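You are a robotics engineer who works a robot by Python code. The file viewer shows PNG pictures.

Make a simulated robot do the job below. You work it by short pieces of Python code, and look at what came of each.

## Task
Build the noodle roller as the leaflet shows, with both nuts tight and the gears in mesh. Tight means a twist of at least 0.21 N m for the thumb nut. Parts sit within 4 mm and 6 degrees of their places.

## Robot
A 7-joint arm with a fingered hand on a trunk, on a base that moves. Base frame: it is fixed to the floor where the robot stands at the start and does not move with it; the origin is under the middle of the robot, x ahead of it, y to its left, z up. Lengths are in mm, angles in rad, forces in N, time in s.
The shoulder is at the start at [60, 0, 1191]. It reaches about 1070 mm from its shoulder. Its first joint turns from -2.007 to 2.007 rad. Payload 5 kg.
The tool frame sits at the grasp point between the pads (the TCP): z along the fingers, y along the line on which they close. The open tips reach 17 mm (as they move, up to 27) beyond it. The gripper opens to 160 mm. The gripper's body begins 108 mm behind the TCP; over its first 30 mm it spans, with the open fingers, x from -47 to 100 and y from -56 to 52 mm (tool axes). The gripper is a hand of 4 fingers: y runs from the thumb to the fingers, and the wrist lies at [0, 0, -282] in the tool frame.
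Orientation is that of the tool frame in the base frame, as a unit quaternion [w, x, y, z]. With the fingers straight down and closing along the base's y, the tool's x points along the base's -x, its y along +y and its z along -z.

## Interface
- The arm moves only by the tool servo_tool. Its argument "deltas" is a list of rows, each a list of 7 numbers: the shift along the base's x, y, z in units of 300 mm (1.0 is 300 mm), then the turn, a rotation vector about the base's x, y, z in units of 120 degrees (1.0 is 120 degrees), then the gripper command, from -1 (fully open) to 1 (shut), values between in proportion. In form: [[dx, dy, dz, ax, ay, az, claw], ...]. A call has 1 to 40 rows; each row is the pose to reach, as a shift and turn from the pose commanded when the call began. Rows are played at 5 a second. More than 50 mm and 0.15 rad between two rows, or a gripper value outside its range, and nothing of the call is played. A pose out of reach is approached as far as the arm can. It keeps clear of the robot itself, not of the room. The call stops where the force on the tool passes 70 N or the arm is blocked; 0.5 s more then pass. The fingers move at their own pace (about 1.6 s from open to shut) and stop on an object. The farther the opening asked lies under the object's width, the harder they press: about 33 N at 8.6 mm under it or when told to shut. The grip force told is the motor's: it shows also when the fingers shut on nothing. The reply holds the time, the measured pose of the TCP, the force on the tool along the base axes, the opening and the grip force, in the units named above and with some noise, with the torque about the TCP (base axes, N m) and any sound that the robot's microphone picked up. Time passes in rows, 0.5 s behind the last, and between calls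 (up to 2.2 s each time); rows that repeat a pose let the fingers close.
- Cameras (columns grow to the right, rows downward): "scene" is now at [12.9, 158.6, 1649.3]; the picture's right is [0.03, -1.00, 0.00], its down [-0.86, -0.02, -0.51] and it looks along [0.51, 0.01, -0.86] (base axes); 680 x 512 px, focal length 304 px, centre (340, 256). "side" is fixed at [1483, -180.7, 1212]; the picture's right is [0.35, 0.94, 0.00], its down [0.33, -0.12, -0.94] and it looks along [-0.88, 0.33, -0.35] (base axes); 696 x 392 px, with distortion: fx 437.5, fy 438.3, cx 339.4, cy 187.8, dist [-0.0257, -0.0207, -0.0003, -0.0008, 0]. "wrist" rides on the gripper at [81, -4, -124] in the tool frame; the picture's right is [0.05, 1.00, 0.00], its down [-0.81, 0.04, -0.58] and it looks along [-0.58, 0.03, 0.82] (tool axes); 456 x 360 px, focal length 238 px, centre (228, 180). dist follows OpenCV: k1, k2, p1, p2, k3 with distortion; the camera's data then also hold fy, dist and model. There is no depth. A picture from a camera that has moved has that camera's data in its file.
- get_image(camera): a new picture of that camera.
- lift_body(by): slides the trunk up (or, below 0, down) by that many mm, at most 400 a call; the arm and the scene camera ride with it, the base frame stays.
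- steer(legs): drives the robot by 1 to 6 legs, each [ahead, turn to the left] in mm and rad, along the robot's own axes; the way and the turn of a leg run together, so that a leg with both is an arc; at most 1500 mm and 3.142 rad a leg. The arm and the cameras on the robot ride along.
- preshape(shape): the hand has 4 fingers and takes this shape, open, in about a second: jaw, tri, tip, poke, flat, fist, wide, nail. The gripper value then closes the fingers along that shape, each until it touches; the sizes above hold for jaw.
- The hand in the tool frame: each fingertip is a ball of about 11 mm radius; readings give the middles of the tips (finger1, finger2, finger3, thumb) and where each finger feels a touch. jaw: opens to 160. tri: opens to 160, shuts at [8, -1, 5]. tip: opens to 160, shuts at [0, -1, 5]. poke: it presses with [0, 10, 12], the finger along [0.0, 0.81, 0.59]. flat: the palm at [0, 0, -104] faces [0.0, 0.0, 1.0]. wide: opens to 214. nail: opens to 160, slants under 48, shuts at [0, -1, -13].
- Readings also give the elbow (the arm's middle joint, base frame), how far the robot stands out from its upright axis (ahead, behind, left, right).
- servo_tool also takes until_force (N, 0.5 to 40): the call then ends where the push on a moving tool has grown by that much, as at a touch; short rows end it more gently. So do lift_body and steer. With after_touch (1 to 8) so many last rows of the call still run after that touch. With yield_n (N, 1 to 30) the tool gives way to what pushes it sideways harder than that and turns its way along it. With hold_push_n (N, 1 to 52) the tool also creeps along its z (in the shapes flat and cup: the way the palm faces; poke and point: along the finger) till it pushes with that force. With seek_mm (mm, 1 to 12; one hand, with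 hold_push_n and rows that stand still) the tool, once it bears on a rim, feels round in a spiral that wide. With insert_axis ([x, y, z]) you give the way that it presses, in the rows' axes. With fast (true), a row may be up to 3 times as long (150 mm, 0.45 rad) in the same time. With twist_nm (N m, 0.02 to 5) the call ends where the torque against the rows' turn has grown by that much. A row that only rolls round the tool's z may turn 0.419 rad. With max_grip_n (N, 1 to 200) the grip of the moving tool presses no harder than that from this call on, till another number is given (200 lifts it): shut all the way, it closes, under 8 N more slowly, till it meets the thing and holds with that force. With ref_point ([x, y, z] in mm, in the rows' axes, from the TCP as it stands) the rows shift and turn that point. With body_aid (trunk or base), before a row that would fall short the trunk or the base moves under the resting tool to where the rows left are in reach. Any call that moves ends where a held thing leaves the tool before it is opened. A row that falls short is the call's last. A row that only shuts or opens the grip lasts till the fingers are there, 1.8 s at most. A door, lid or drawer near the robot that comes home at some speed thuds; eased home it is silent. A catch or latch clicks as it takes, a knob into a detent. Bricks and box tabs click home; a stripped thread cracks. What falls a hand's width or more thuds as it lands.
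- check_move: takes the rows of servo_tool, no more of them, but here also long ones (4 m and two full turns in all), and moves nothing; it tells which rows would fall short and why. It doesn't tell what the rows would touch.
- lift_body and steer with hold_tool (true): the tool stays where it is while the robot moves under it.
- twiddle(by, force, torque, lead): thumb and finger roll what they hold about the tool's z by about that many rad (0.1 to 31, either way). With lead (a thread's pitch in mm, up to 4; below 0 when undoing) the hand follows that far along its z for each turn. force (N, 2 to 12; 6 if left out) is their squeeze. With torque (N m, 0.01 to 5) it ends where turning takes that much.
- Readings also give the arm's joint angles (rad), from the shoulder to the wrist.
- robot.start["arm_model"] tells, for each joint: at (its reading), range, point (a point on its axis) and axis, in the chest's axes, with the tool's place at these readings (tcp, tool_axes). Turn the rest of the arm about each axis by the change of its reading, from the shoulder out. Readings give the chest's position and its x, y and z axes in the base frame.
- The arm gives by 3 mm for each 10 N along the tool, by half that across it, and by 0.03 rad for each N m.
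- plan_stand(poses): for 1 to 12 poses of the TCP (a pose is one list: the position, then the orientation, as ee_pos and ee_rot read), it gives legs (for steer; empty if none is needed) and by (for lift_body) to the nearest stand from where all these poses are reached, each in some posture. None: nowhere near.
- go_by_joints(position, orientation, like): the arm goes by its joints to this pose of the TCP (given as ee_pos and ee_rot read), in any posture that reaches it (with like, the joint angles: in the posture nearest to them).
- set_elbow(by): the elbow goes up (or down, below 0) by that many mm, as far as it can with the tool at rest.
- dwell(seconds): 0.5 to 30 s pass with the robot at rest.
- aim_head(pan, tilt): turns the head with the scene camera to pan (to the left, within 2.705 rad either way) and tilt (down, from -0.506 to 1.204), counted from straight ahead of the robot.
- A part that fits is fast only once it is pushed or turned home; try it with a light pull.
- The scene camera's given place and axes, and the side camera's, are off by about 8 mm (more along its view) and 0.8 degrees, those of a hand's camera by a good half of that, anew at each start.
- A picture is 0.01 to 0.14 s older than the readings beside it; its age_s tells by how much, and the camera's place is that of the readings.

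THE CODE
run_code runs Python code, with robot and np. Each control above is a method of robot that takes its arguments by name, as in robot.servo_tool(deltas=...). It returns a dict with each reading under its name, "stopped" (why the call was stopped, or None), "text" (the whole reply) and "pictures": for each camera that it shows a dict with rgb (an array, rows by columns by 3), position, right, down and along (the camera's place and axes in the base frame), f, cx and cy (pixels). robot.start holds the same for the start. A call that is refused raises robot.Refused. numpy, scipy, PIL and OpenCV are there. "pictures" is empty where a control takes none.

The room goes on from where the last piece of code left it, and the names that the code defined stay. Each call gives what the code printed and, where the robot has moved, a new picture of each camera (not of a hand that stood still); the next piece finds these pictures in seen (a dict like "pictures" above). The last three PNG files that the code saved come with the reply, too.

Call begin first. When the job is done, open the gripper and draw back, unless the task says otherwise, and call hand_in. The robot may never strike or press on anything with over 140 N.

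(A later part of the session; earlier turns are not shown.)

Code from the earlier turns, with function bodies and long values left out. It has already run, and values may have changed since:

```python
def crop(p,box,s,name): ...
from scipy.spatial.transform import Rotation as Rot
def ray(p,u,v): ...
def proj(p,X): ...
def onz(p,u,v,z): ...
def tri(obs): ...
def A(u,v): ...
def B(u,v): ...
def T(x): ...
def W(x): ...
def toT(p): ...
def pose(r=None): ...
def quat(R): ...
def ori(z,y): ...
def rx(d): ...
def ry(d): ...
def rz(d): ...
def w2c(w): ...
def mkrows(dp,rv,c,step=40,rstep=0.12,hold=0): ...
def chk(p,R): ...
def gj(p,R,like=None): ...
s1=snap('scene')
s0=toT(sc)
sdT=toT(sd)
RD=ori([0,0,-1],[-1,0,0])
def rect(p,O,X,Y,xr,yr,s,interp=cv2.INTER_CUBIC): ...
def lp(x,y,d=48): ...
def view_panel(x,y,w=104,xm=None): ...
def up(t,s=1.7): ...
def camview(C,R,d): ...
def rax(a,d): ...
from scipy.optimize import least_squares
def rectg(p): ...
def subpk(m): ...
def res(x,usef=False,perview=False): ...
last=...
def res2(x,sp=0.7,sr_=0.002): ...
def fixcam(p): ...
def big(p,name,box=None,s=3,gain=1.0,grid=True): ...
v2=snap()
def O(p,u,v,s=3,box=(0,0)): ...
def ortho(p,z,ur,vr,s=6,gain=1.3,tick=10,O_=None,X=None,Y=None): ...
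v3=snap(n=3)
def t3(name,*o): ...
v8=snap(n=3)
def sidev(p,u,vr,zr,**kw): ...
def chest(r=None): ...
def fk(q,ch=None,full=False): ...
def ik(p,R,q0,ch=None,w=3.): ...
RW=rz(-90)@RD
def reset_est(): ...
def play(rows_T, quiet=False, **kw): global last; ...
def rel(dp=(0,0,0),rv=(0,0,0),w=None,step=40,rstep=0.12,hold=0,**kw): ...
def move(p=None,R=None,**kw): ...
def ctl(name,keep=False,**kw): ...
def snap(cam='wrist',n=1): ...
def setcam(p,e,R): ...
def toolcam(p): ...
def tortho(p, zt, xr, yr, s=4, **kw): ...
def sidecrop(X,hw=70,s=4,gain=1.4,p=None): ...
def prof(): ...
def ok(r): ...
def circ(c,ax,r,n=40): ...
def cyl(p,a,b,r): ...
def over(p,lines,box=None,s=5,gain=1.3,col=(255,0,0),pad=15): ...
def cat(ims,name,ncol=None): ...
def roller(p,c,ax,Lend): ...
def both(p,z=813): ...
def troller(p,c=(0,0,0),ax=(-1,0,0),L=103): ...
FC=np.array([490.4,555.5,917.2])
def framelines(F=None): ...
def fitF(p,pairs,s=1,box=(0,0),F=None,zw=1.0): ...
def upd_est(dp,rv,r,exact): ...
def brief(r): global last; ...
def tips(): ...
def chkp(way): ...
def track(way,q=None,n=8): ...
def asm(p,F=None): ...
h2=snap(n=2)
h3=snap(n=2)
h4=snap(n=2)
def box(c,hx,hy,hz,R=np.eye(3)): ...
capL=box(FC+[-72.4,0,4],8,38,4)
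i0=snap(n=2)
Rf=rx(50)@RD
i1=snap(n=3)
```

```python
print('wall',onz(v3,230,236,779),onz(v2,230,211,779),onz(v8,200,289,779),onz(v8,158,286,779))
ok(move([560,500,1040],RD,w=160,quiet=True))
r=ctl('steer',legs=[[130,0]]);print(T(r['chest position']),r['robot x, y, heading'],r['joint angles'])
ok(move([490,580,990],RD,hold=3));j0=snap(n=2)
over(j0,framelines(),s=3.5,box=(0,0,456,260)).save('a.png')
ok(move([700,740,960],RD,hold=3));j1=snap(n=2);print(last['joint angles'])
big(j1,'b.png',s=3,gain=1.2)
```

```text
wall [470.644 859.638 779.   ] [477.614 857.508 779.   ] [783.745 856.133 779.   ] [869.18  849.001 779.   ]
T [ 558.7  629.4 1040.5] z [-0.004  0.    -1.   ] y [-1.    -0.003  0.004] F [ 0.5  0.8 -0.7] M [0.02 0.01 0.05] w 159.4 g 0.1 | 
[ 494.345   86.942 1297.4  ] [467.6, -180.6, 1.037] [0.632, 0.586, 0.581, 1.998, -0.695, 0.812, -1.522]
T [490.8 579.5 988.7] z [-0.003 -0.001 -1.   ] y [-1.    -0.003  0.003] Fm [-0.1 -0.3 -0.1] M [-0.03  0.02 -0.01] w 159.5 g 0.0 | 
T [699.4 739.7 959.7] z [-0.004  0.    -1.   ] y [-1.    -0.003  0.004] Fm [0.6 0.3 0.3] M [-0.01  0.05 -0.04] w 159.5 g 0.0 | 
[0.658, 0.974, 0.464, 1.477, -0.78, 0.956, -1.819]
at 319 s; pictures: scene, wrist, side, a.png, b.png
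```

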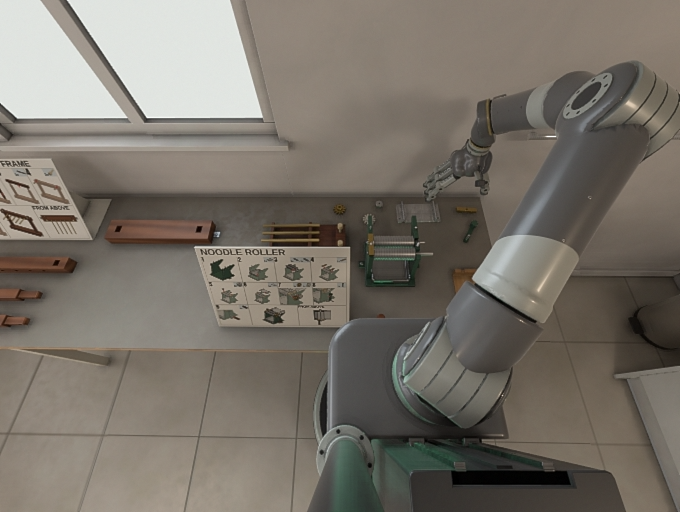

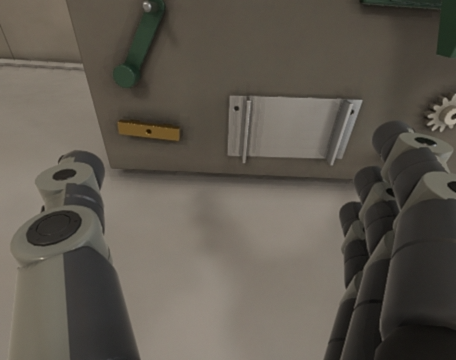

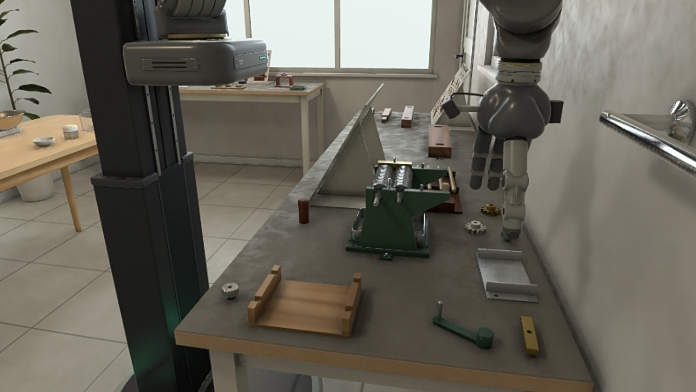

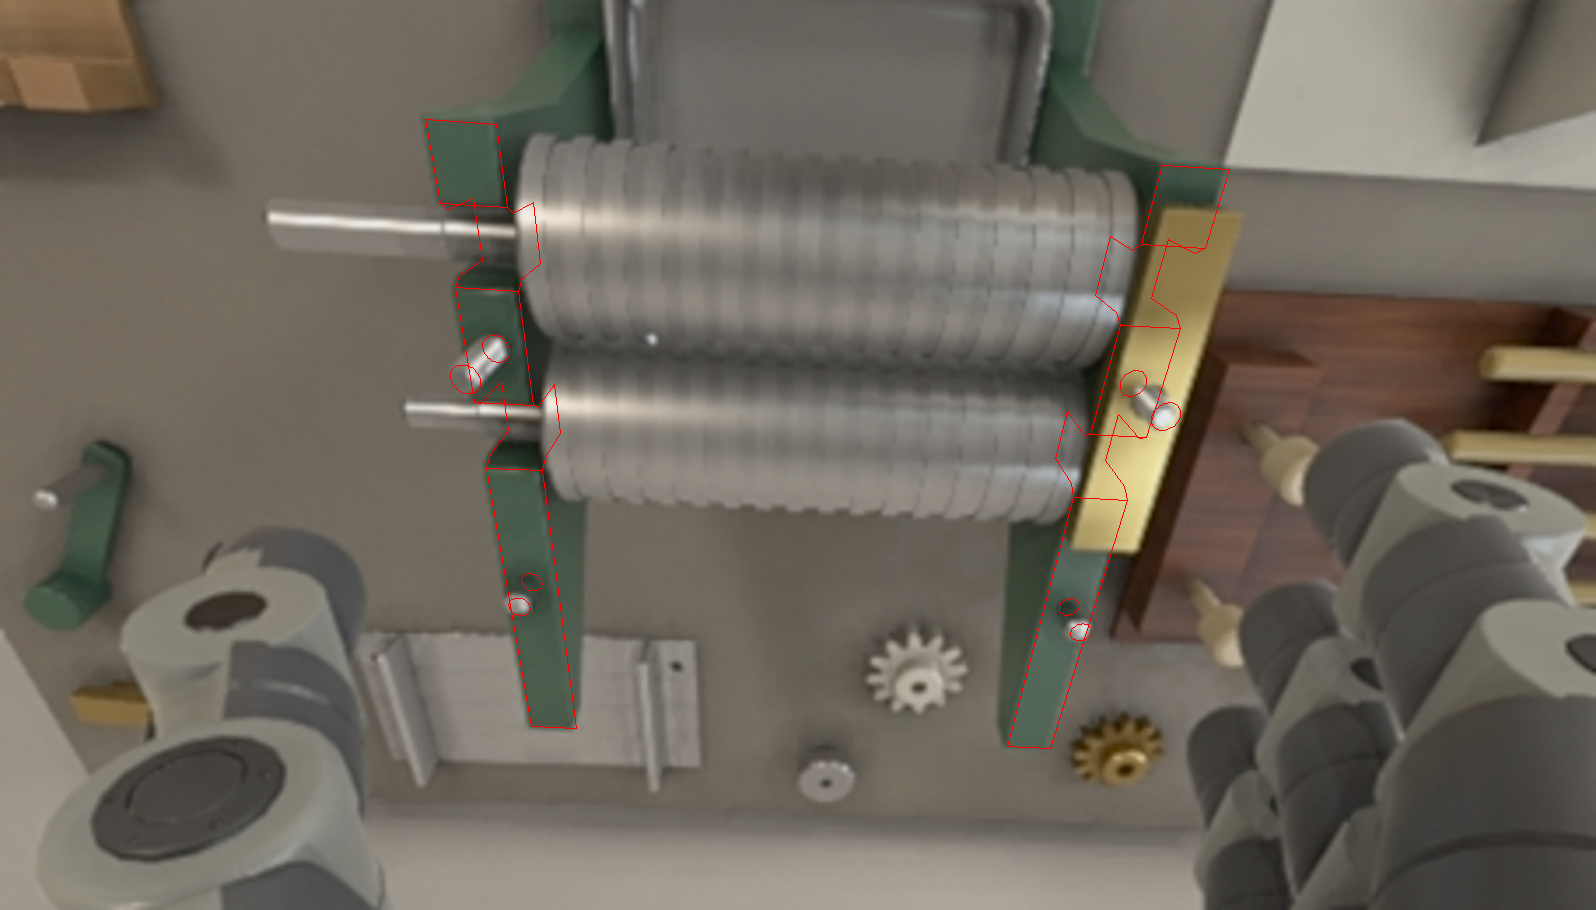

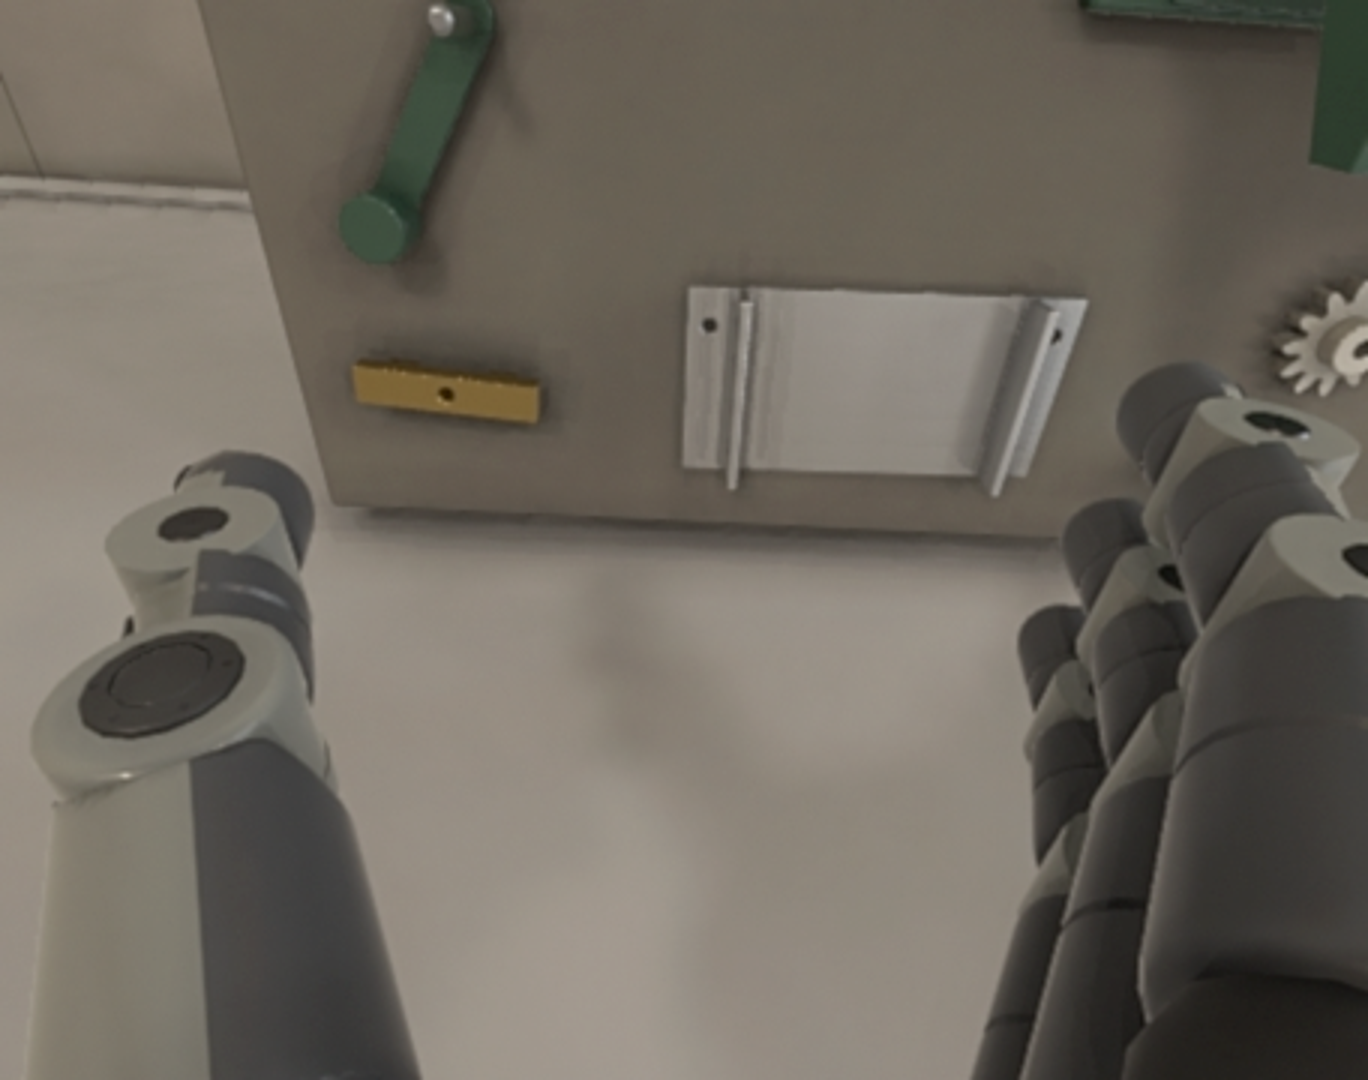

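```python
print('floor',onz(j1,100/3,180/3,0),onz(j1,100/3,204/3,80),onz(v8,60,375/3,0))
s2=snap('scene');print(tri([(s1,518,91),(s0,317,41)]),tri([(s1,518,91),(sdT,684,120)]))
ok(move([790,740,900],RD,w=160,hold=3));j2=snap(n=2);print(last['joint angles'])
cat([ortho(p,795,(735,845),(765,825),s=8,gain=1.2) for p in(j1,j2)],'a.png')
cat([ortho(p,795,(730,850),(630,760),s=6,gain=1.5) for p in(j1,j2)],'b.png')
ortho(j1,782,(520,720),(720,840),s=8,gain=1.0).save('c.png')
```

```text
floor [1497.666  855.17     0.   ] [1450.642  868.903   80.   ] [1506.467  851.609    0.   ]
(array([ 885.173,  854.925, 1125.975]), [4.8, 4.8]) (array([ 890.95 ,  867.213, 1126.471]), [2.6, 2.6])
T [790.6 740.4 899.7] z [ 0.001  0.002 -1.   ] y [-1.     0.006 -0.001] Fm [0.4 0.1 0.1] M [0.   0.01 0.  ] w 159.5 g 0.0 | 
[0.73, 1.148, 0.426, 1.278, -0.792, 0.965, -1.974]
at 321 s; pictures: scene, wrist, side, a.png, b.png, c.png
```

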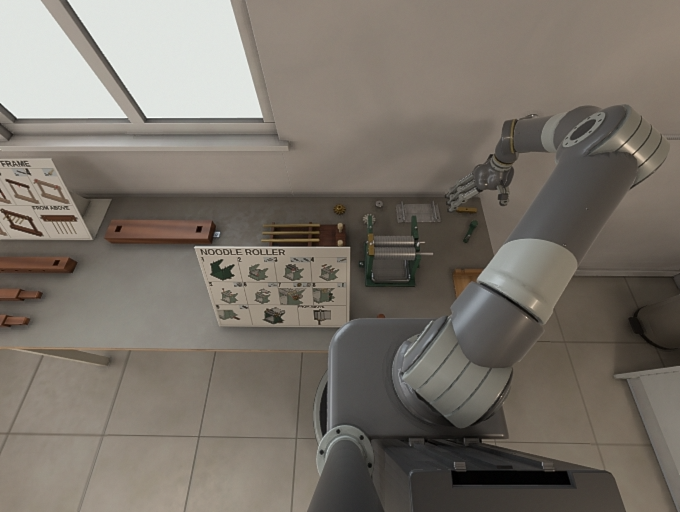

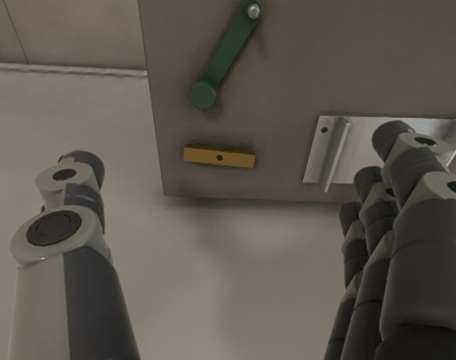

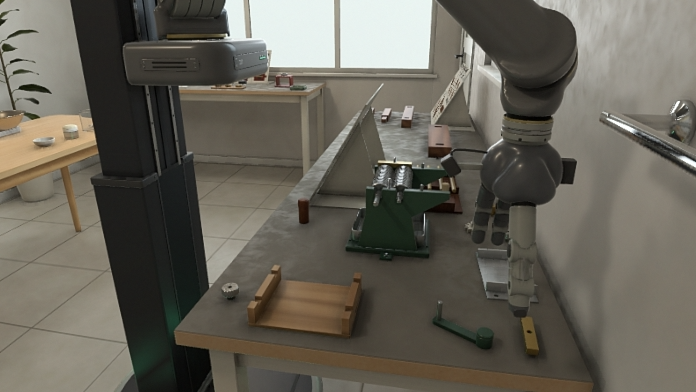

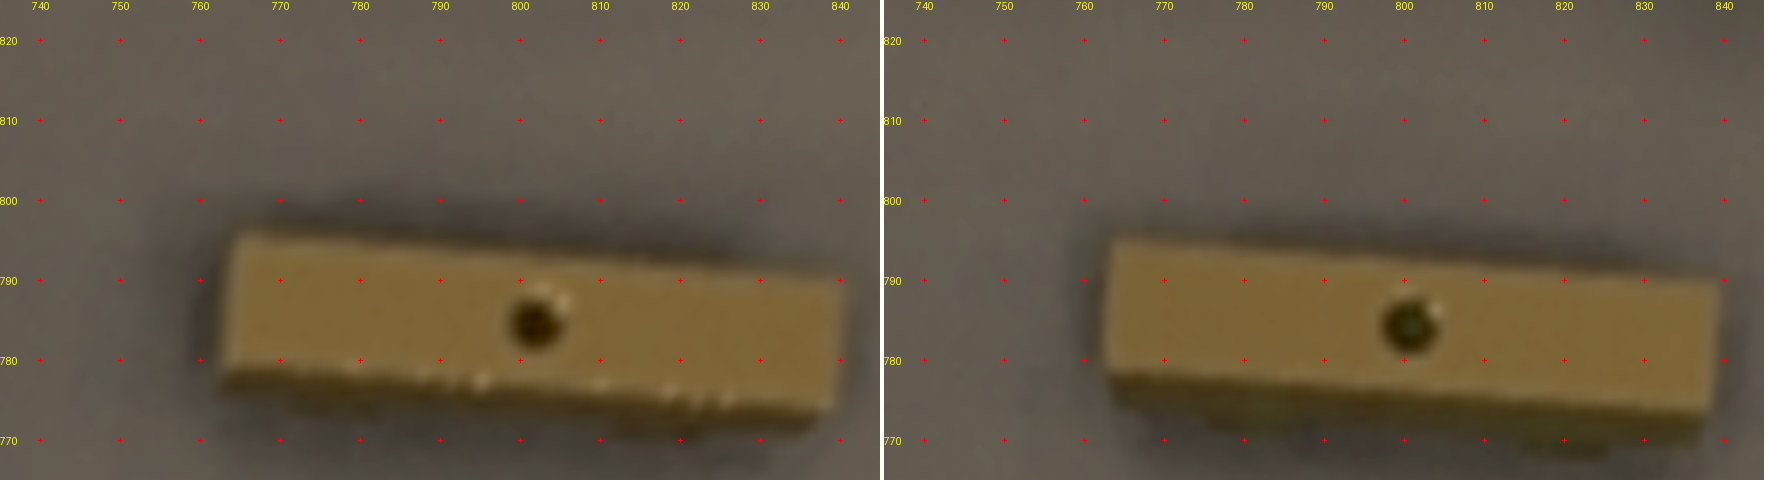

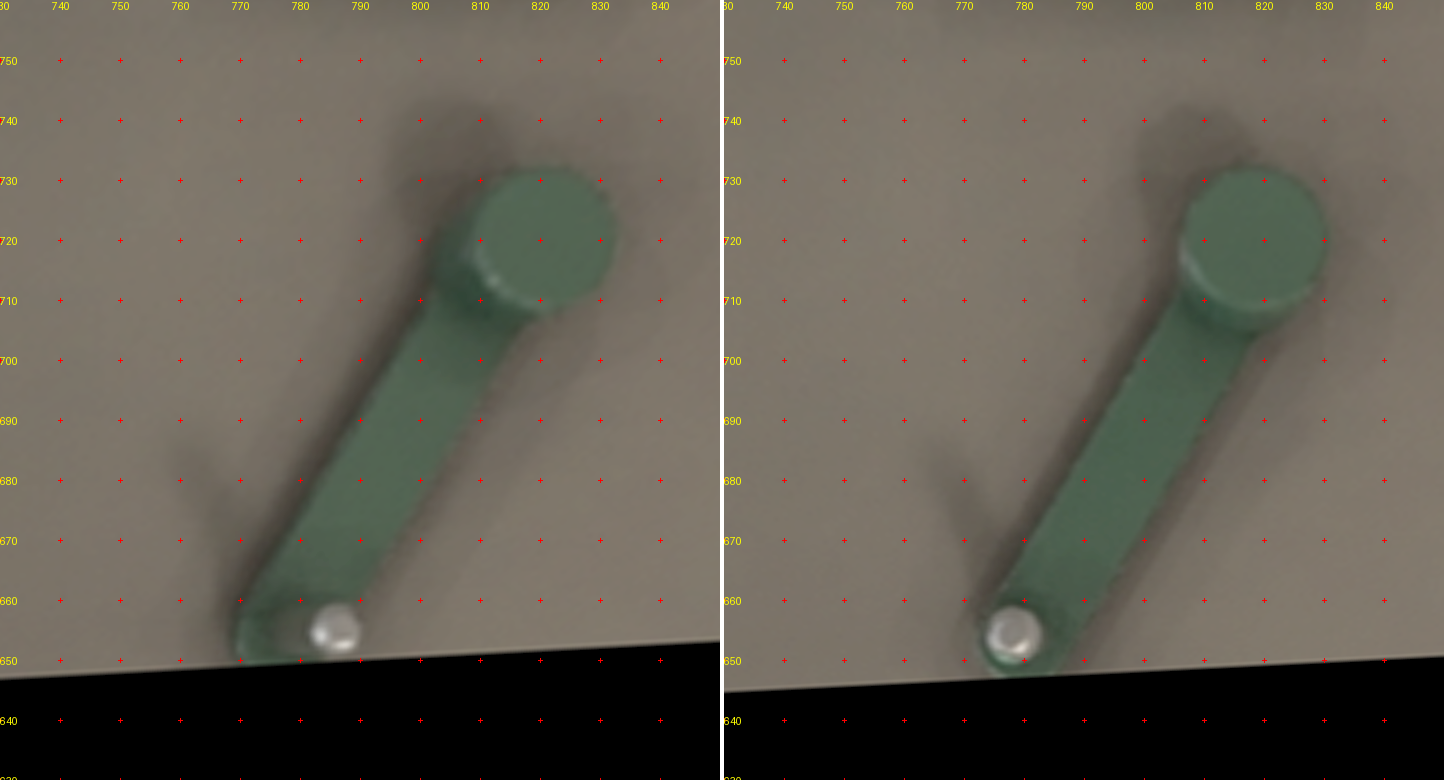

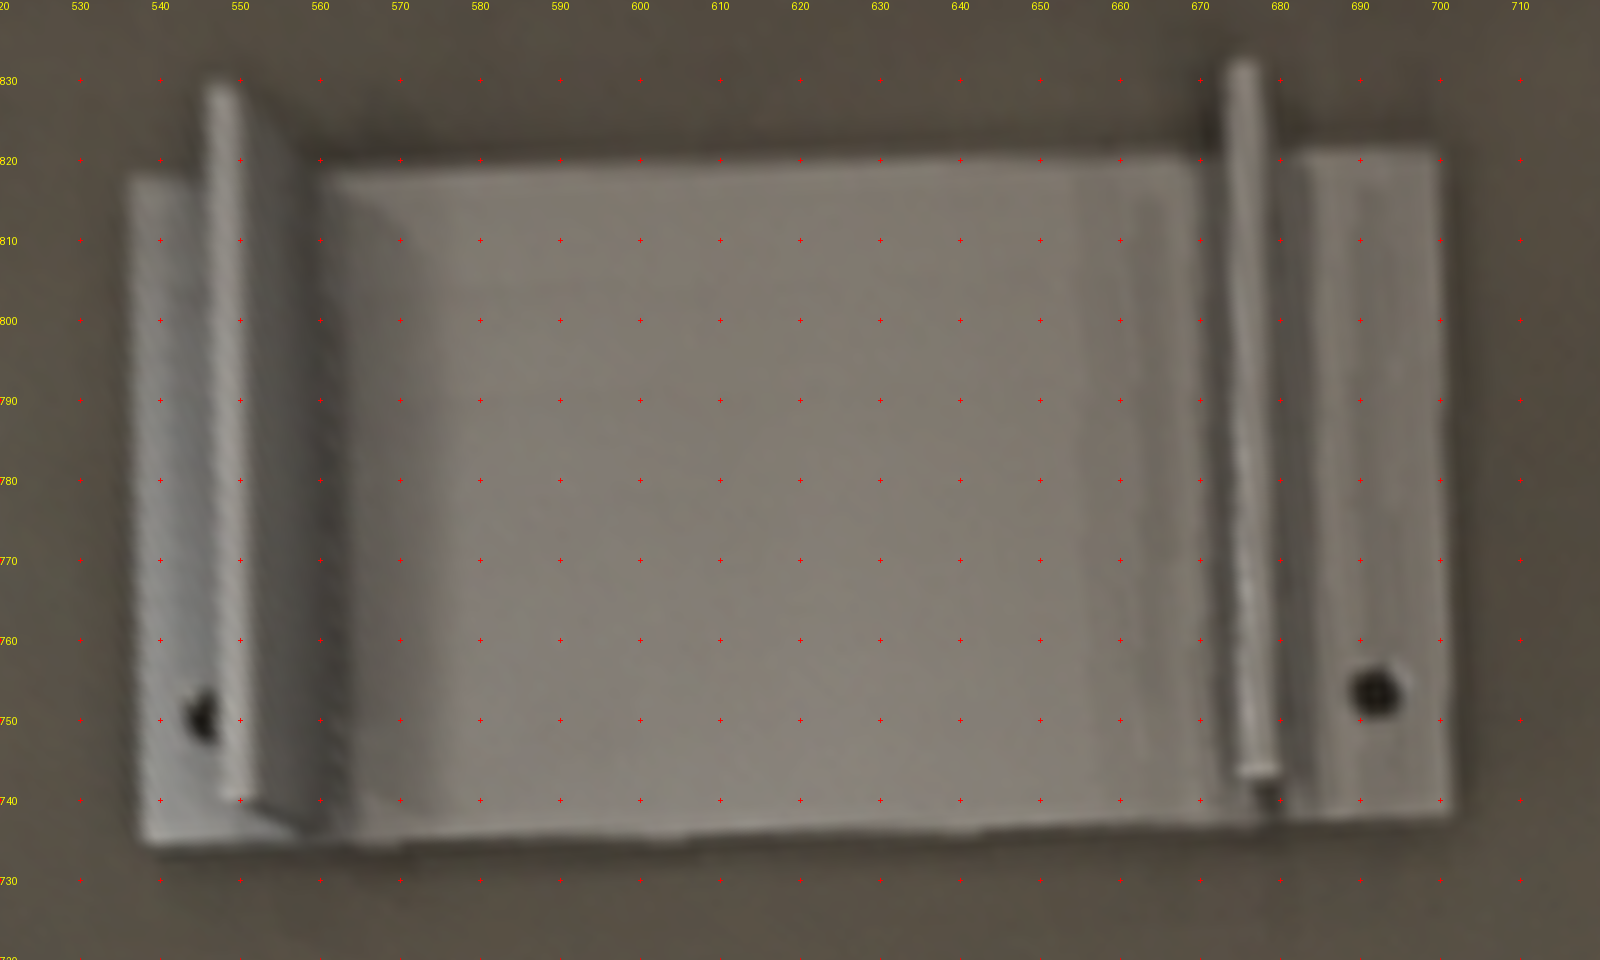

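```python
cat([big(s1,None,(490,70,570,130),8),big(s0,None,(295,10,375,70),8),big(sdT,None,(590,85,696,165),6)],'a.png')
Rb=rz(-3.8)@RW
q=track([([790,740,900],Rb),([801,785,830],Rb),([801,785,798],Rb)])
print(fk(q,full=True)[2].round())
```

```text
scaled by 0.9854771784232366
[ 0.55  1.1   0.13  1.28 -0.4   0.9  -0.54] 0.0 elbow [ 676.  461. 1437.]
[ 0.52  1.36  0.12  0.93 -0.42  1.   -0.58] 0.0 elbow [ 676.  488. 1340.]
[ 0.51  1.43  0.12  0.87 -0.42  0.99 -0.58] 0.0 elbow [ 676.  490. 1311.]
[[ 494.  147. 1198.]
 [ 494.  147. 1298.]
 [ 549.  248. 1313.]
 [ 676.  490. 1311.]
 [ 727.  599. 1257.]
 [ 801.  785. 1080.]
 [ 801.  785. 1010.]]
at 321 s; pictures: a.png
```

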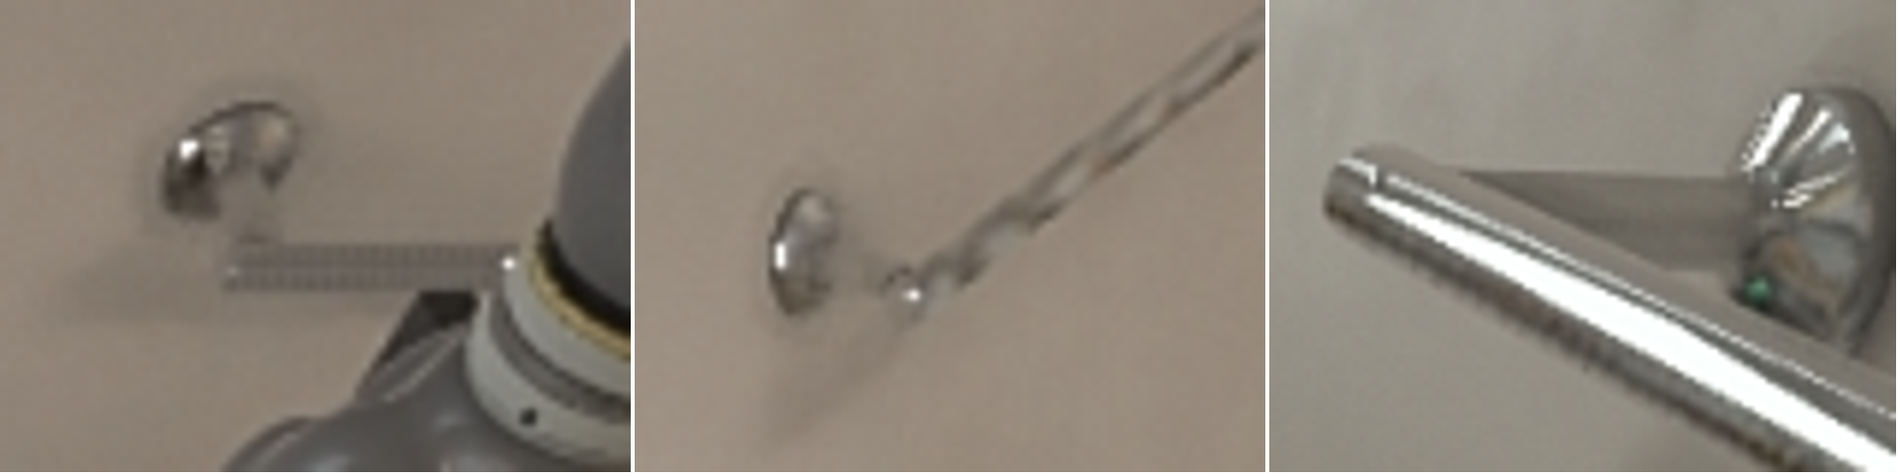

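```python
def pnp(p,pairs,sp=8.,sr=0.014):
    X=np.array([a for a,b in pairs],float);uv=np.array([b for a,b in pairs],float)
    def mk(x):
        q=dict(p);q['position']=p['position']+x[:3];Rr=Rot.from_rotvec(x[3:]).as_matrix()
        for k in('right','down','along'):q[k]=Rr@p[k]
        return q
    r=least_squares(lambda x:np.r_[(proj(mk(x),X)-uv).ravel()/0.5,x[:3]/sp,x[3:]/sr],np.zeros(6));print(r.x,(r.fun[:-6]*.5).round(1));return mk(r.x)
b=lambda u,v:(170+u/3,120+v/3)
sdC=pnp(sdT,[((563.4,555.5,939),b(659,176)),((417.4,555.5,939),b(674,113)),((570.3,511.5,917.3),b(588,208)),((570.3,669.5,917.3),b(839,220)),((424,511.5,917.3),b(614,140)),((424,669.5,917.3),b(830,150)),
 ((574.5,471.5,779.5),b(529,392)),((574.5,639.5,779.5),b(777,412)),((801,784.5,795.5),b(1077,635)),((119,284,795.5),b(426,157)),((692,753,782.5),b(977,526)),((869,853,779.5),(590.5,380))][:-1])
a_=lambda u,v:(190+u/4,160+v/4)
s1C=pnp(s1,[((801,784.5,795.5),a_(1082,86)),((119,284,795.5),a_(352,557)),((574.5,471.5,785),a_(886,364)),((406.5,471.5,785),a_(696,364)),((313.8,788.9,799),a_(597,84)),((466,814,797),a_(748,66))])
print(tri([(s1C,518.2,104),(sdC,604,116.3)]),tri([(s1C,518.2,104),(s0,327.5,46.8)]),tri([(s1C,518,91),(sdC,684,120)]))
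```

```text
[ 3.273  3.067  1.938 -0.011  0.002  0.004] [-0.2 -0.2  0.3 -0.1  0.3 -0.4 -0.4  0.3  0.2  0.1 -0.3  0.2 -0.2  0.5 -0.3  0.5  0.3 -0.2  0.2 -0.5  0.2 -0.2]
[ -0.818 -12.22    2.209   0.012   0.014  -0.   ] [ 0.2  0.2  0.3  0.3 -0.4  0.4  0.1  0.2  0.1 -0.6 -0.3 -0.5]
(array([ 868.872,  802.537, 1125.545]), [0.5, 0.5]) (array([ 865.524,  796.29 , 1127.531]), [2.6, 2.6]) (array([ 887.056,  870.71 , 1125.532]), [2.5, 2.5])
at 321 s; pictures: none, as the robot has not moved
```

```python
ok(move([740,735,920],Rb,w=26,quiet=True))
ok(move([765,780,860],Rb,step=20,quiet=True));print(last['joint angles'],T(last['elbow']))
ok(move([770,785.3,826],Rb,step=8,until_force=4,quiet=True))
ok(move([799.8,785.3,822],Rb,step=6,until_force=4,hold=1));g1=snap(n=2)
ortho(g1,795.5,(745,855),(755,815),s=10,gain=1.2).save('a.png')
sidecrop(np.array([801,785,1000]),hw=120,s=4).save('b.png')
```

```text
[0.483, 1.248, 0.126, 1.093, -0.417, 0.955, -0.506] [ 660.709  486.622 1381.8  ]
T [799.9 785.6 821.7] z [ 0.001 -0.004 -1.   ] y [ 0.065  0.998 -0.004] F [-0.4  1.3  0.4] M [-0.02 -0.01 -0.03] w 26.6 g 0.1 |
at 329 s; pictures: scene, wrist, side, a.png, b.png
```

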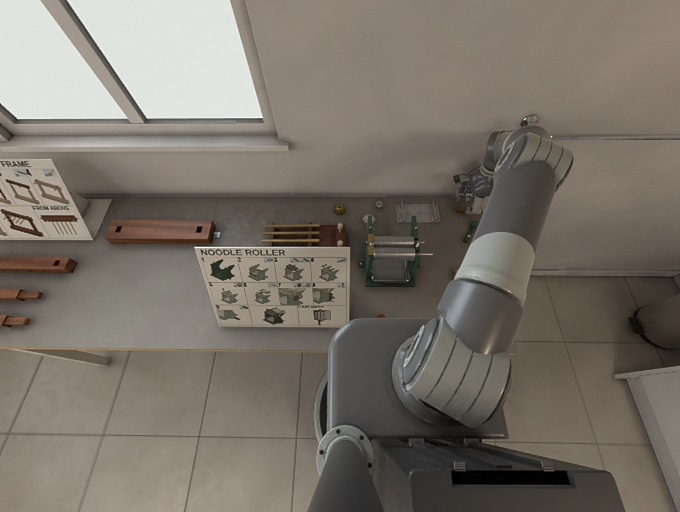

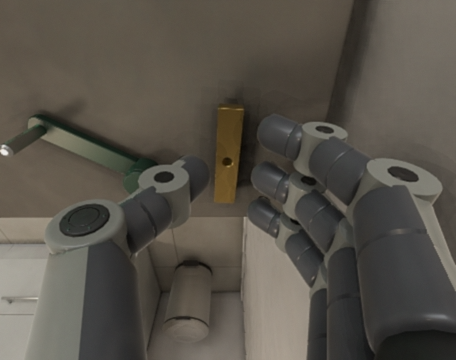

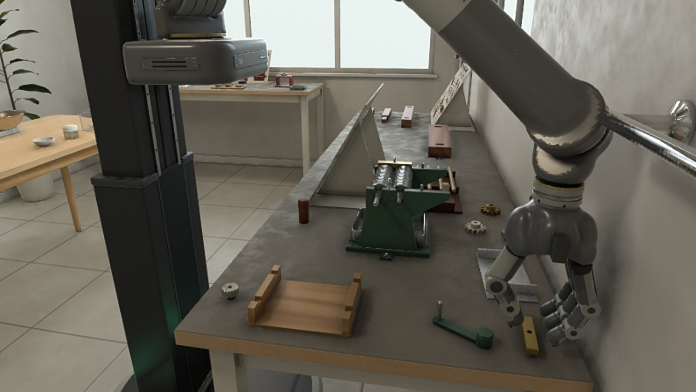

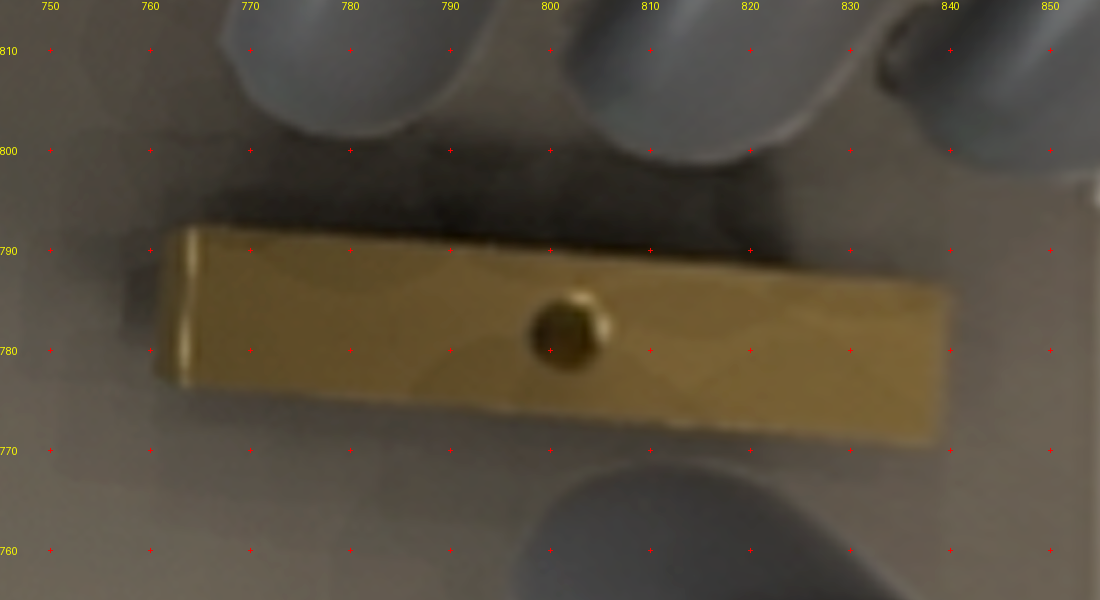

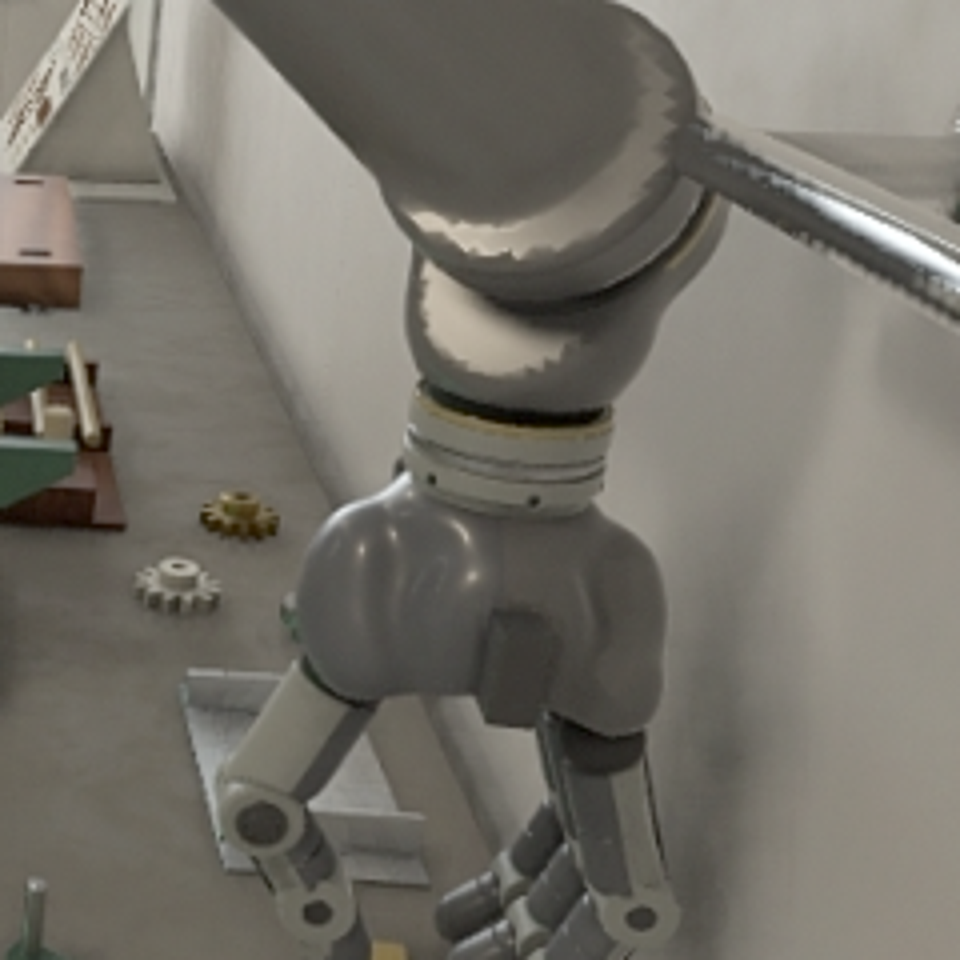

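```python
s3=snap('scene');sd3=snap('side')
print(fk(last['joint angles'],full=True)[2].round(),last['joint angles'],last['text'][-300:])
cat([big(s3,None,(470,95,590,185),7),big(s2,None,(470,95,590,185),7),big(sd3,None,(540,70,696,180),6),big(sdT,None,(540,70,696,180),6)],'a.png',2)
```

```text
[[ 493.  146. 1198.]
 [ 493.  146. 1298.]
 [ 548.  246. 1320.]
 [ 675.  488. 1331.]
 [ 726.  598. 1278.]
 [ 800.  786. 1103.]
 [ 800.  785. 1033.]] [0.515, 1.384, 0.12, 0.908, -0.426, 1.007, -0.581] f: [4.189, -2.618]
trunk travel left (down, up): [-906.0, 84.0]
robot x, y, heading: [467.6, -180.6, 1.037]
stands out: [772.0, 302.0, 345.0, 381.0]
chest position: [467.5, -181.2, 1298.0]
chest axes: [[0.5057, 0.8627, 0.0], [-0.8627, 0.5057, 0.0001], [0.0001, 0.0, 1.0]]
head pan, tilt: [0.0, 1.101]
at 329 s; pictures: a.png
```

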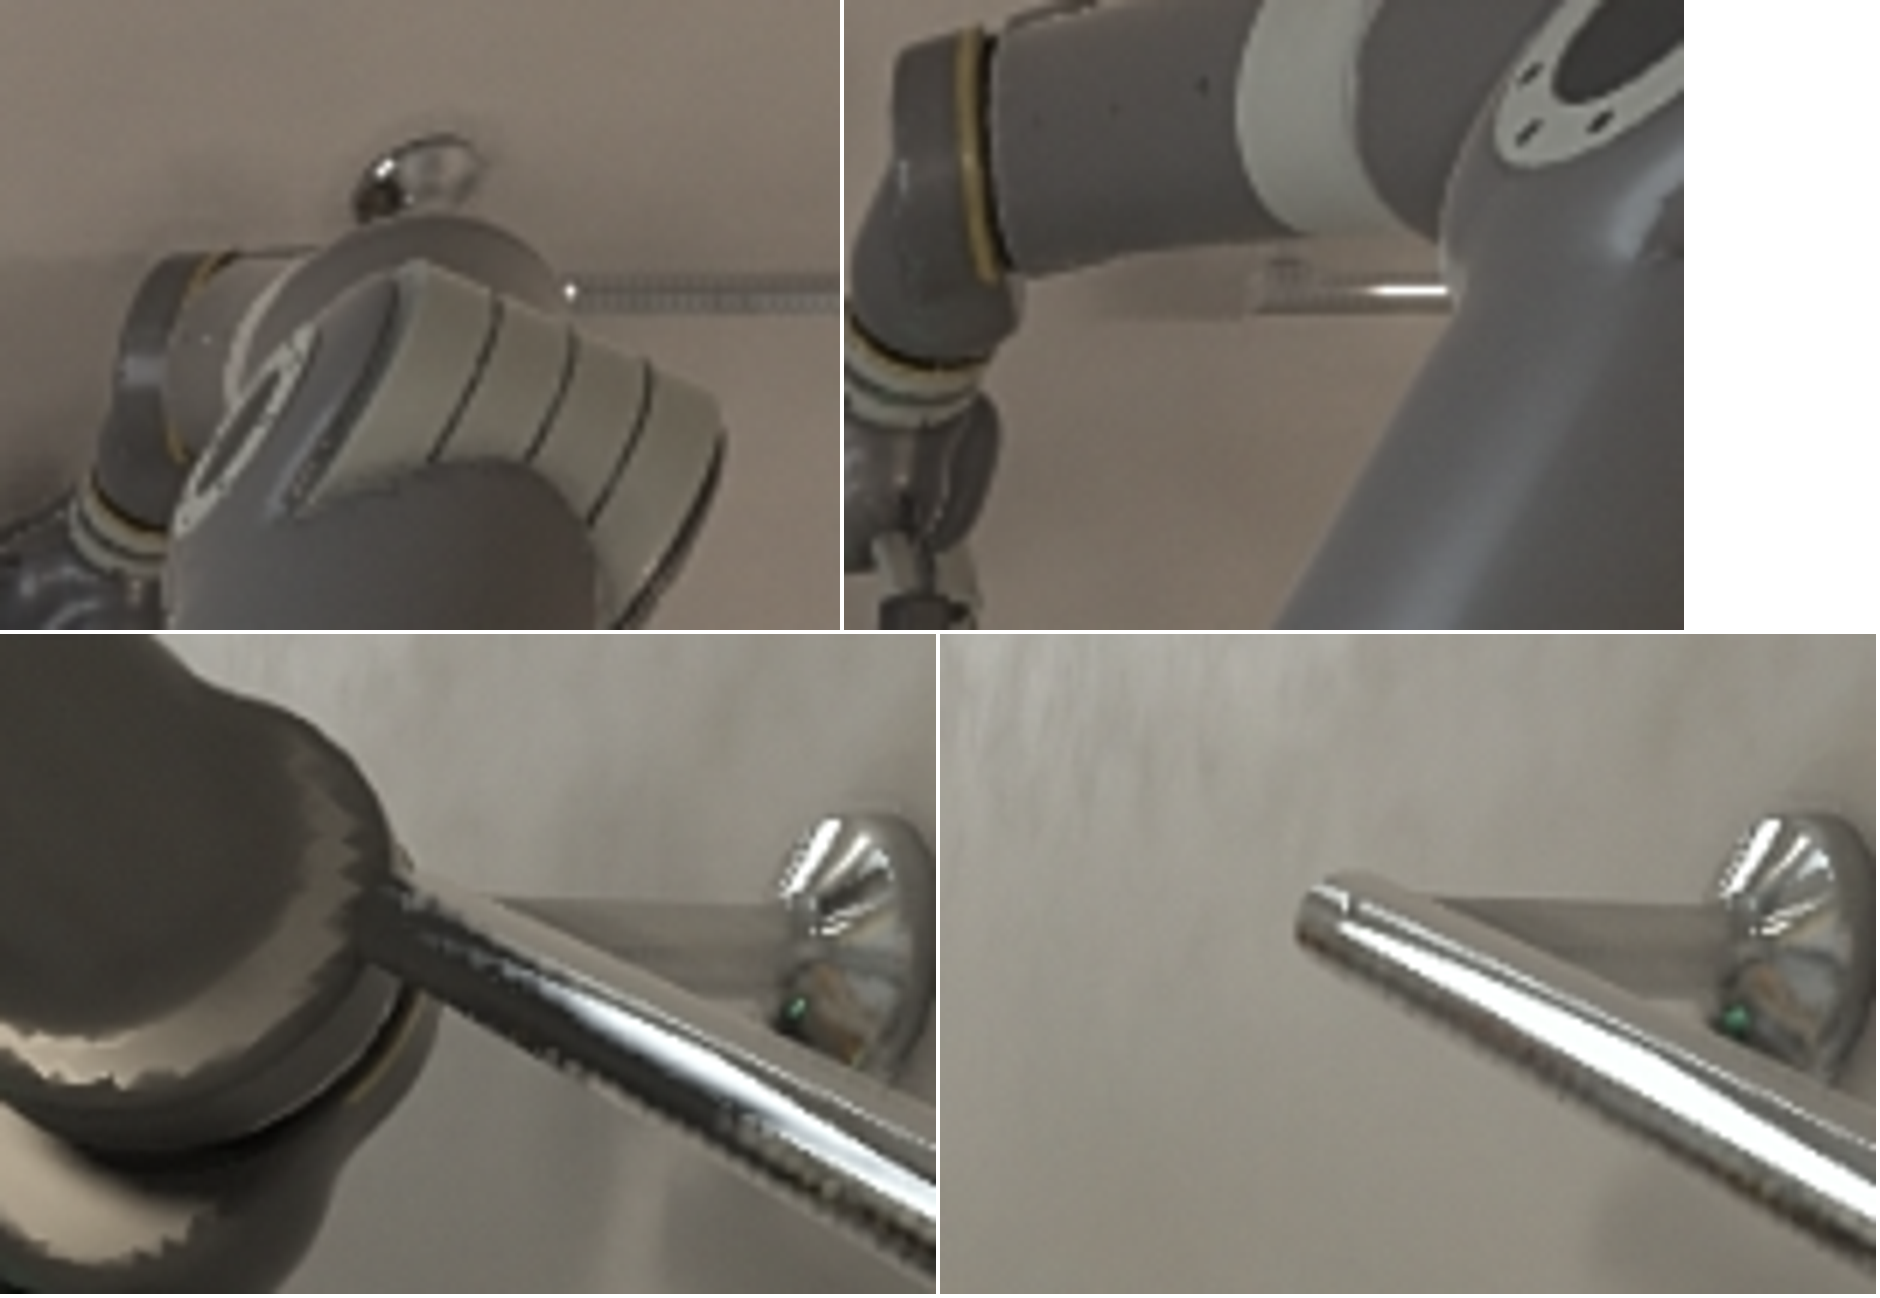

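```python
Rb=rz(-4.1)@RW
move([800.0,783.0,815],Rb,step=4,quiet=True)
r=move([800.0,783.0,797],Rb,step=2,until_force=2.5);tips();g2=snap()
r=rel(w=0,hold=3,max_grip_n=20);tips();g3=snap()
r=rel([0,0,12],step=3,hold=3);tips();g4=snap(n=2)
cat([tortho(p,3.4,(-45,45),(-30,30),s=9,gain=1.3) for p in(g2,g3,g4)],'a.png')
```

```text
T [799.8 783.2 798.6] z [-0.001 -0.002 -1.   ] y [ 0.073  0.997 -0.003] F [0.3 0.7 0.8] M [-0.02 -0.   -0.01] w 26.5 g 0.1 | touch: [-, -, -, [-2.1, -28.6, 19.0]] / stopped in row 10: force
tips [[29.8, 22.8, 5.6], [-0.3, 22.3, 5.8], [-30.5, 22.5, 6.2], [-0.2, -26.2, 4.0]]
T [799.8 783.2 798.3] z [-0.001 -0.002 -1.   ] y [ 0.073  0.997 -0.003] Fm [0.  0.  0.6] M [-0.02  0.03 -0.03] w 14.2 g 20.2 | touch: [[30.3, 8.2, 4.9], [-0.3, 8.0, 6.1], [-29.8, 8.5, 4.6], [-0.1, -8.4, 3.6]]
tips [[29.5, 16.2, 5.8], [0.6, 15.9, 5.5], [-29.8, 15.9, 6.2], [-0.9, -17.4, 2.8]]
T [800.2 783.4 810.4] z [-0.001 -0.002 -1.   ] y [ 0.073  0.997 -0.003] Fm [-0.2 -0.2 -1. ] M [-0.05 -0.02  0.02] w 14.1 g 19.9 | touch: [[29.4, 8.1, 5.0], [-0.4, 7.7, 6.7], [-30.6, 7.9, 4.3], [0.6, -7.9, 3.6]]
tips [[29.5, 16.2, 5.8], [-0.2, 17.4, 5.8], [-29.8, 15.9, 6.2], [-0.9, -17.4, 2.8]]
at 335 s; pictures: scene, wrist, side, a.png
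```

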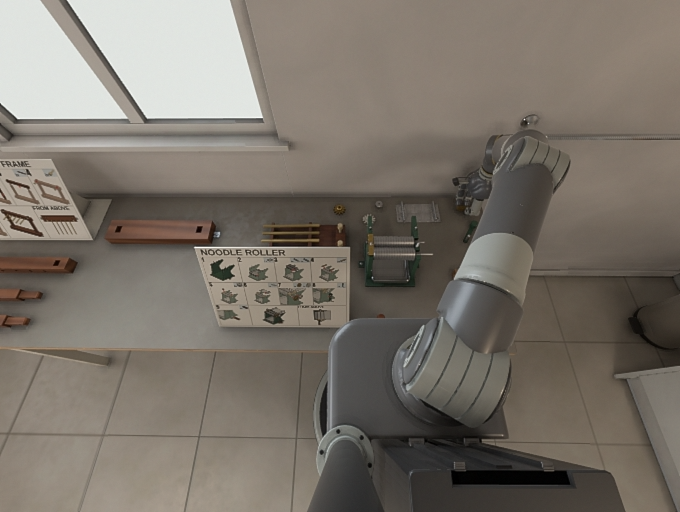

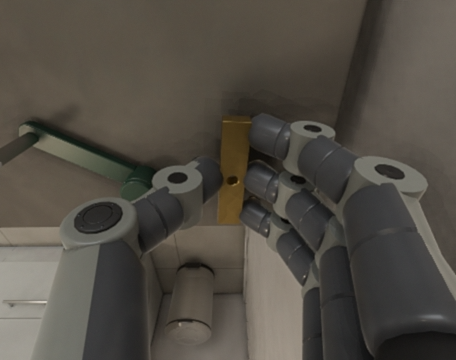

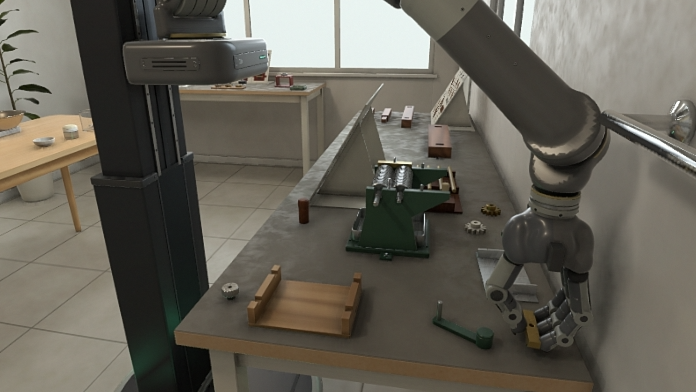

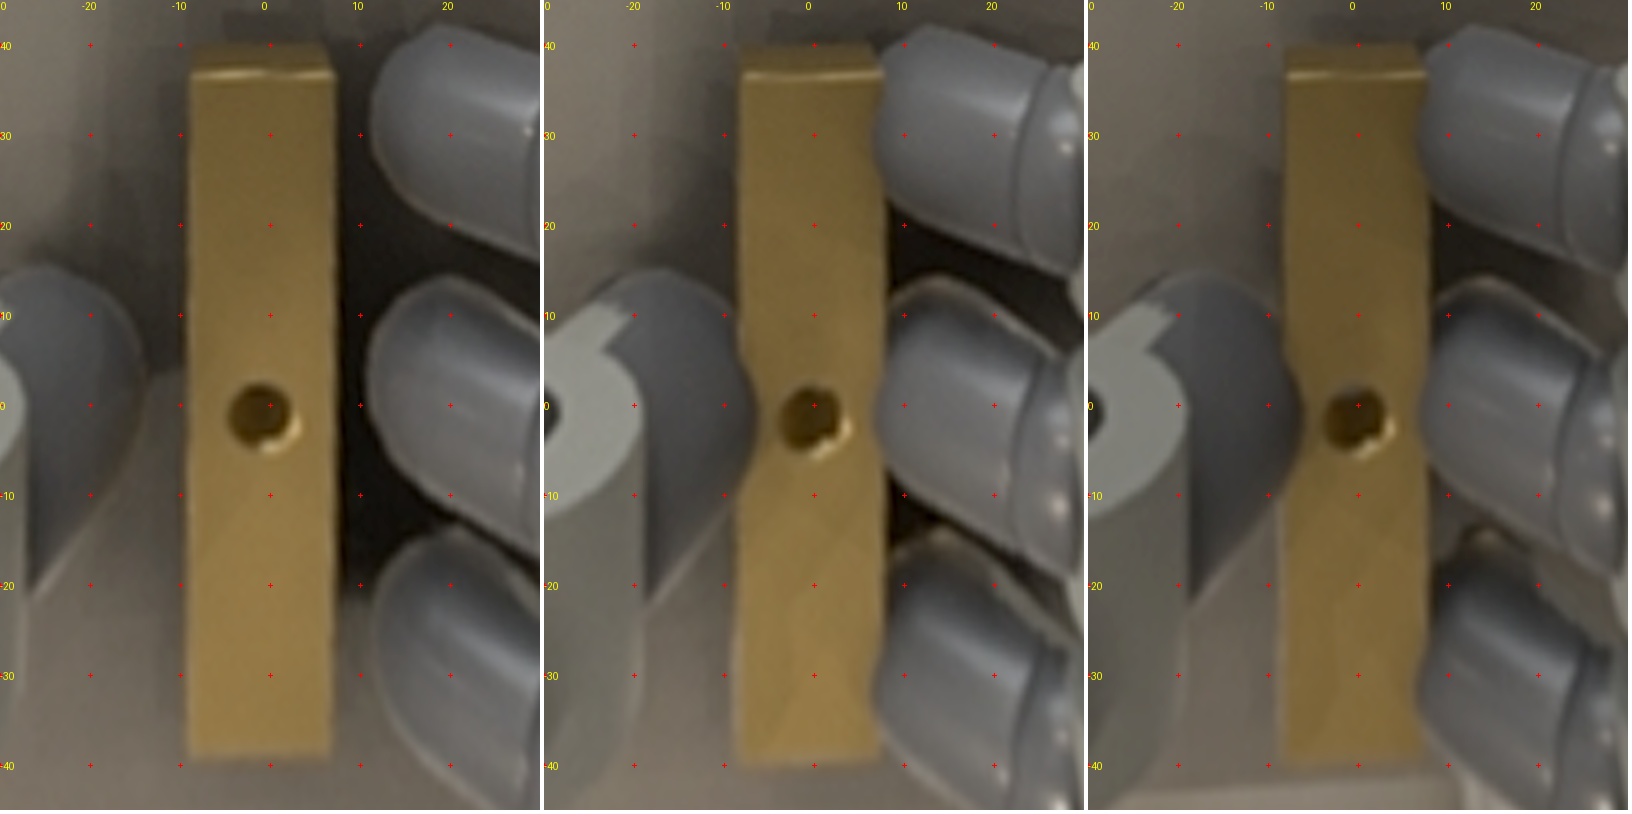

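```python
RN=rz(-179.99)@RD
ok(move([755,765,830],Rb,step=10,quiet=True))
ok(move([720,700,980],Rb,step=25,quiet=True))
ok(move([620,570,985],RN,step=25,quiet=True));print(last['joint angles'])
ok(move([563.8+15,557,968],RN,step=15,hold=3));h0=snap(n=3)
ok(move([563.8,557-55,968],RN,step=15,hold=3));h1=snap(n=3);print(last['joint angles'])
cat([over(h0,framelines(),s=5,box=(140,20,320,240),gain=1.5),over(h1,framelines(),s=5,box=(140,0,320,220),gain=1.5)],'a.png')
tortho(h1,3.4,(-45,45),(-30,30),s=9,gain=1.1).save('b.png')
```

```text
[0.086, 0.572, -0.239, 2.142, 0.154, 0.527, 0.904]
T [578.5 557.6 968.2] z [ 0.003 -0.002 -1.   ] y [ 1.    -0.001  0.003] Fm [ 0.1  0.3 -1.2] M [-0.   -0.01 -0.03] w 13.2 g 20.0 | touch: [[30.1, 7.6, 5.7], [-0.1, 8.3, 5.5], [-30.8, 7.3, 5.1], [-0.1, -7.3, 4.4]]
T [563.2 502.4 968.5] z [ 0.002 -0.004 -1.   ] y [1.    0.    0.002] Fm [-0.2 -0.2 -1.2] M [ 0.01 -0.02 -0.01] w 13.2 g 19.9 | touch: [[30.0, 7.6, 5.2], [0.3, 8.1, 6.1], [-29.8, 8.1, 5.4], [-0.6, -7.8, 3.9]]
[0.014, 0.51, -0.201, 2.372, 0.257, 0.328, 0.986]
at 345 s; pictures: scene, wrist, side, a.png, b.png
```

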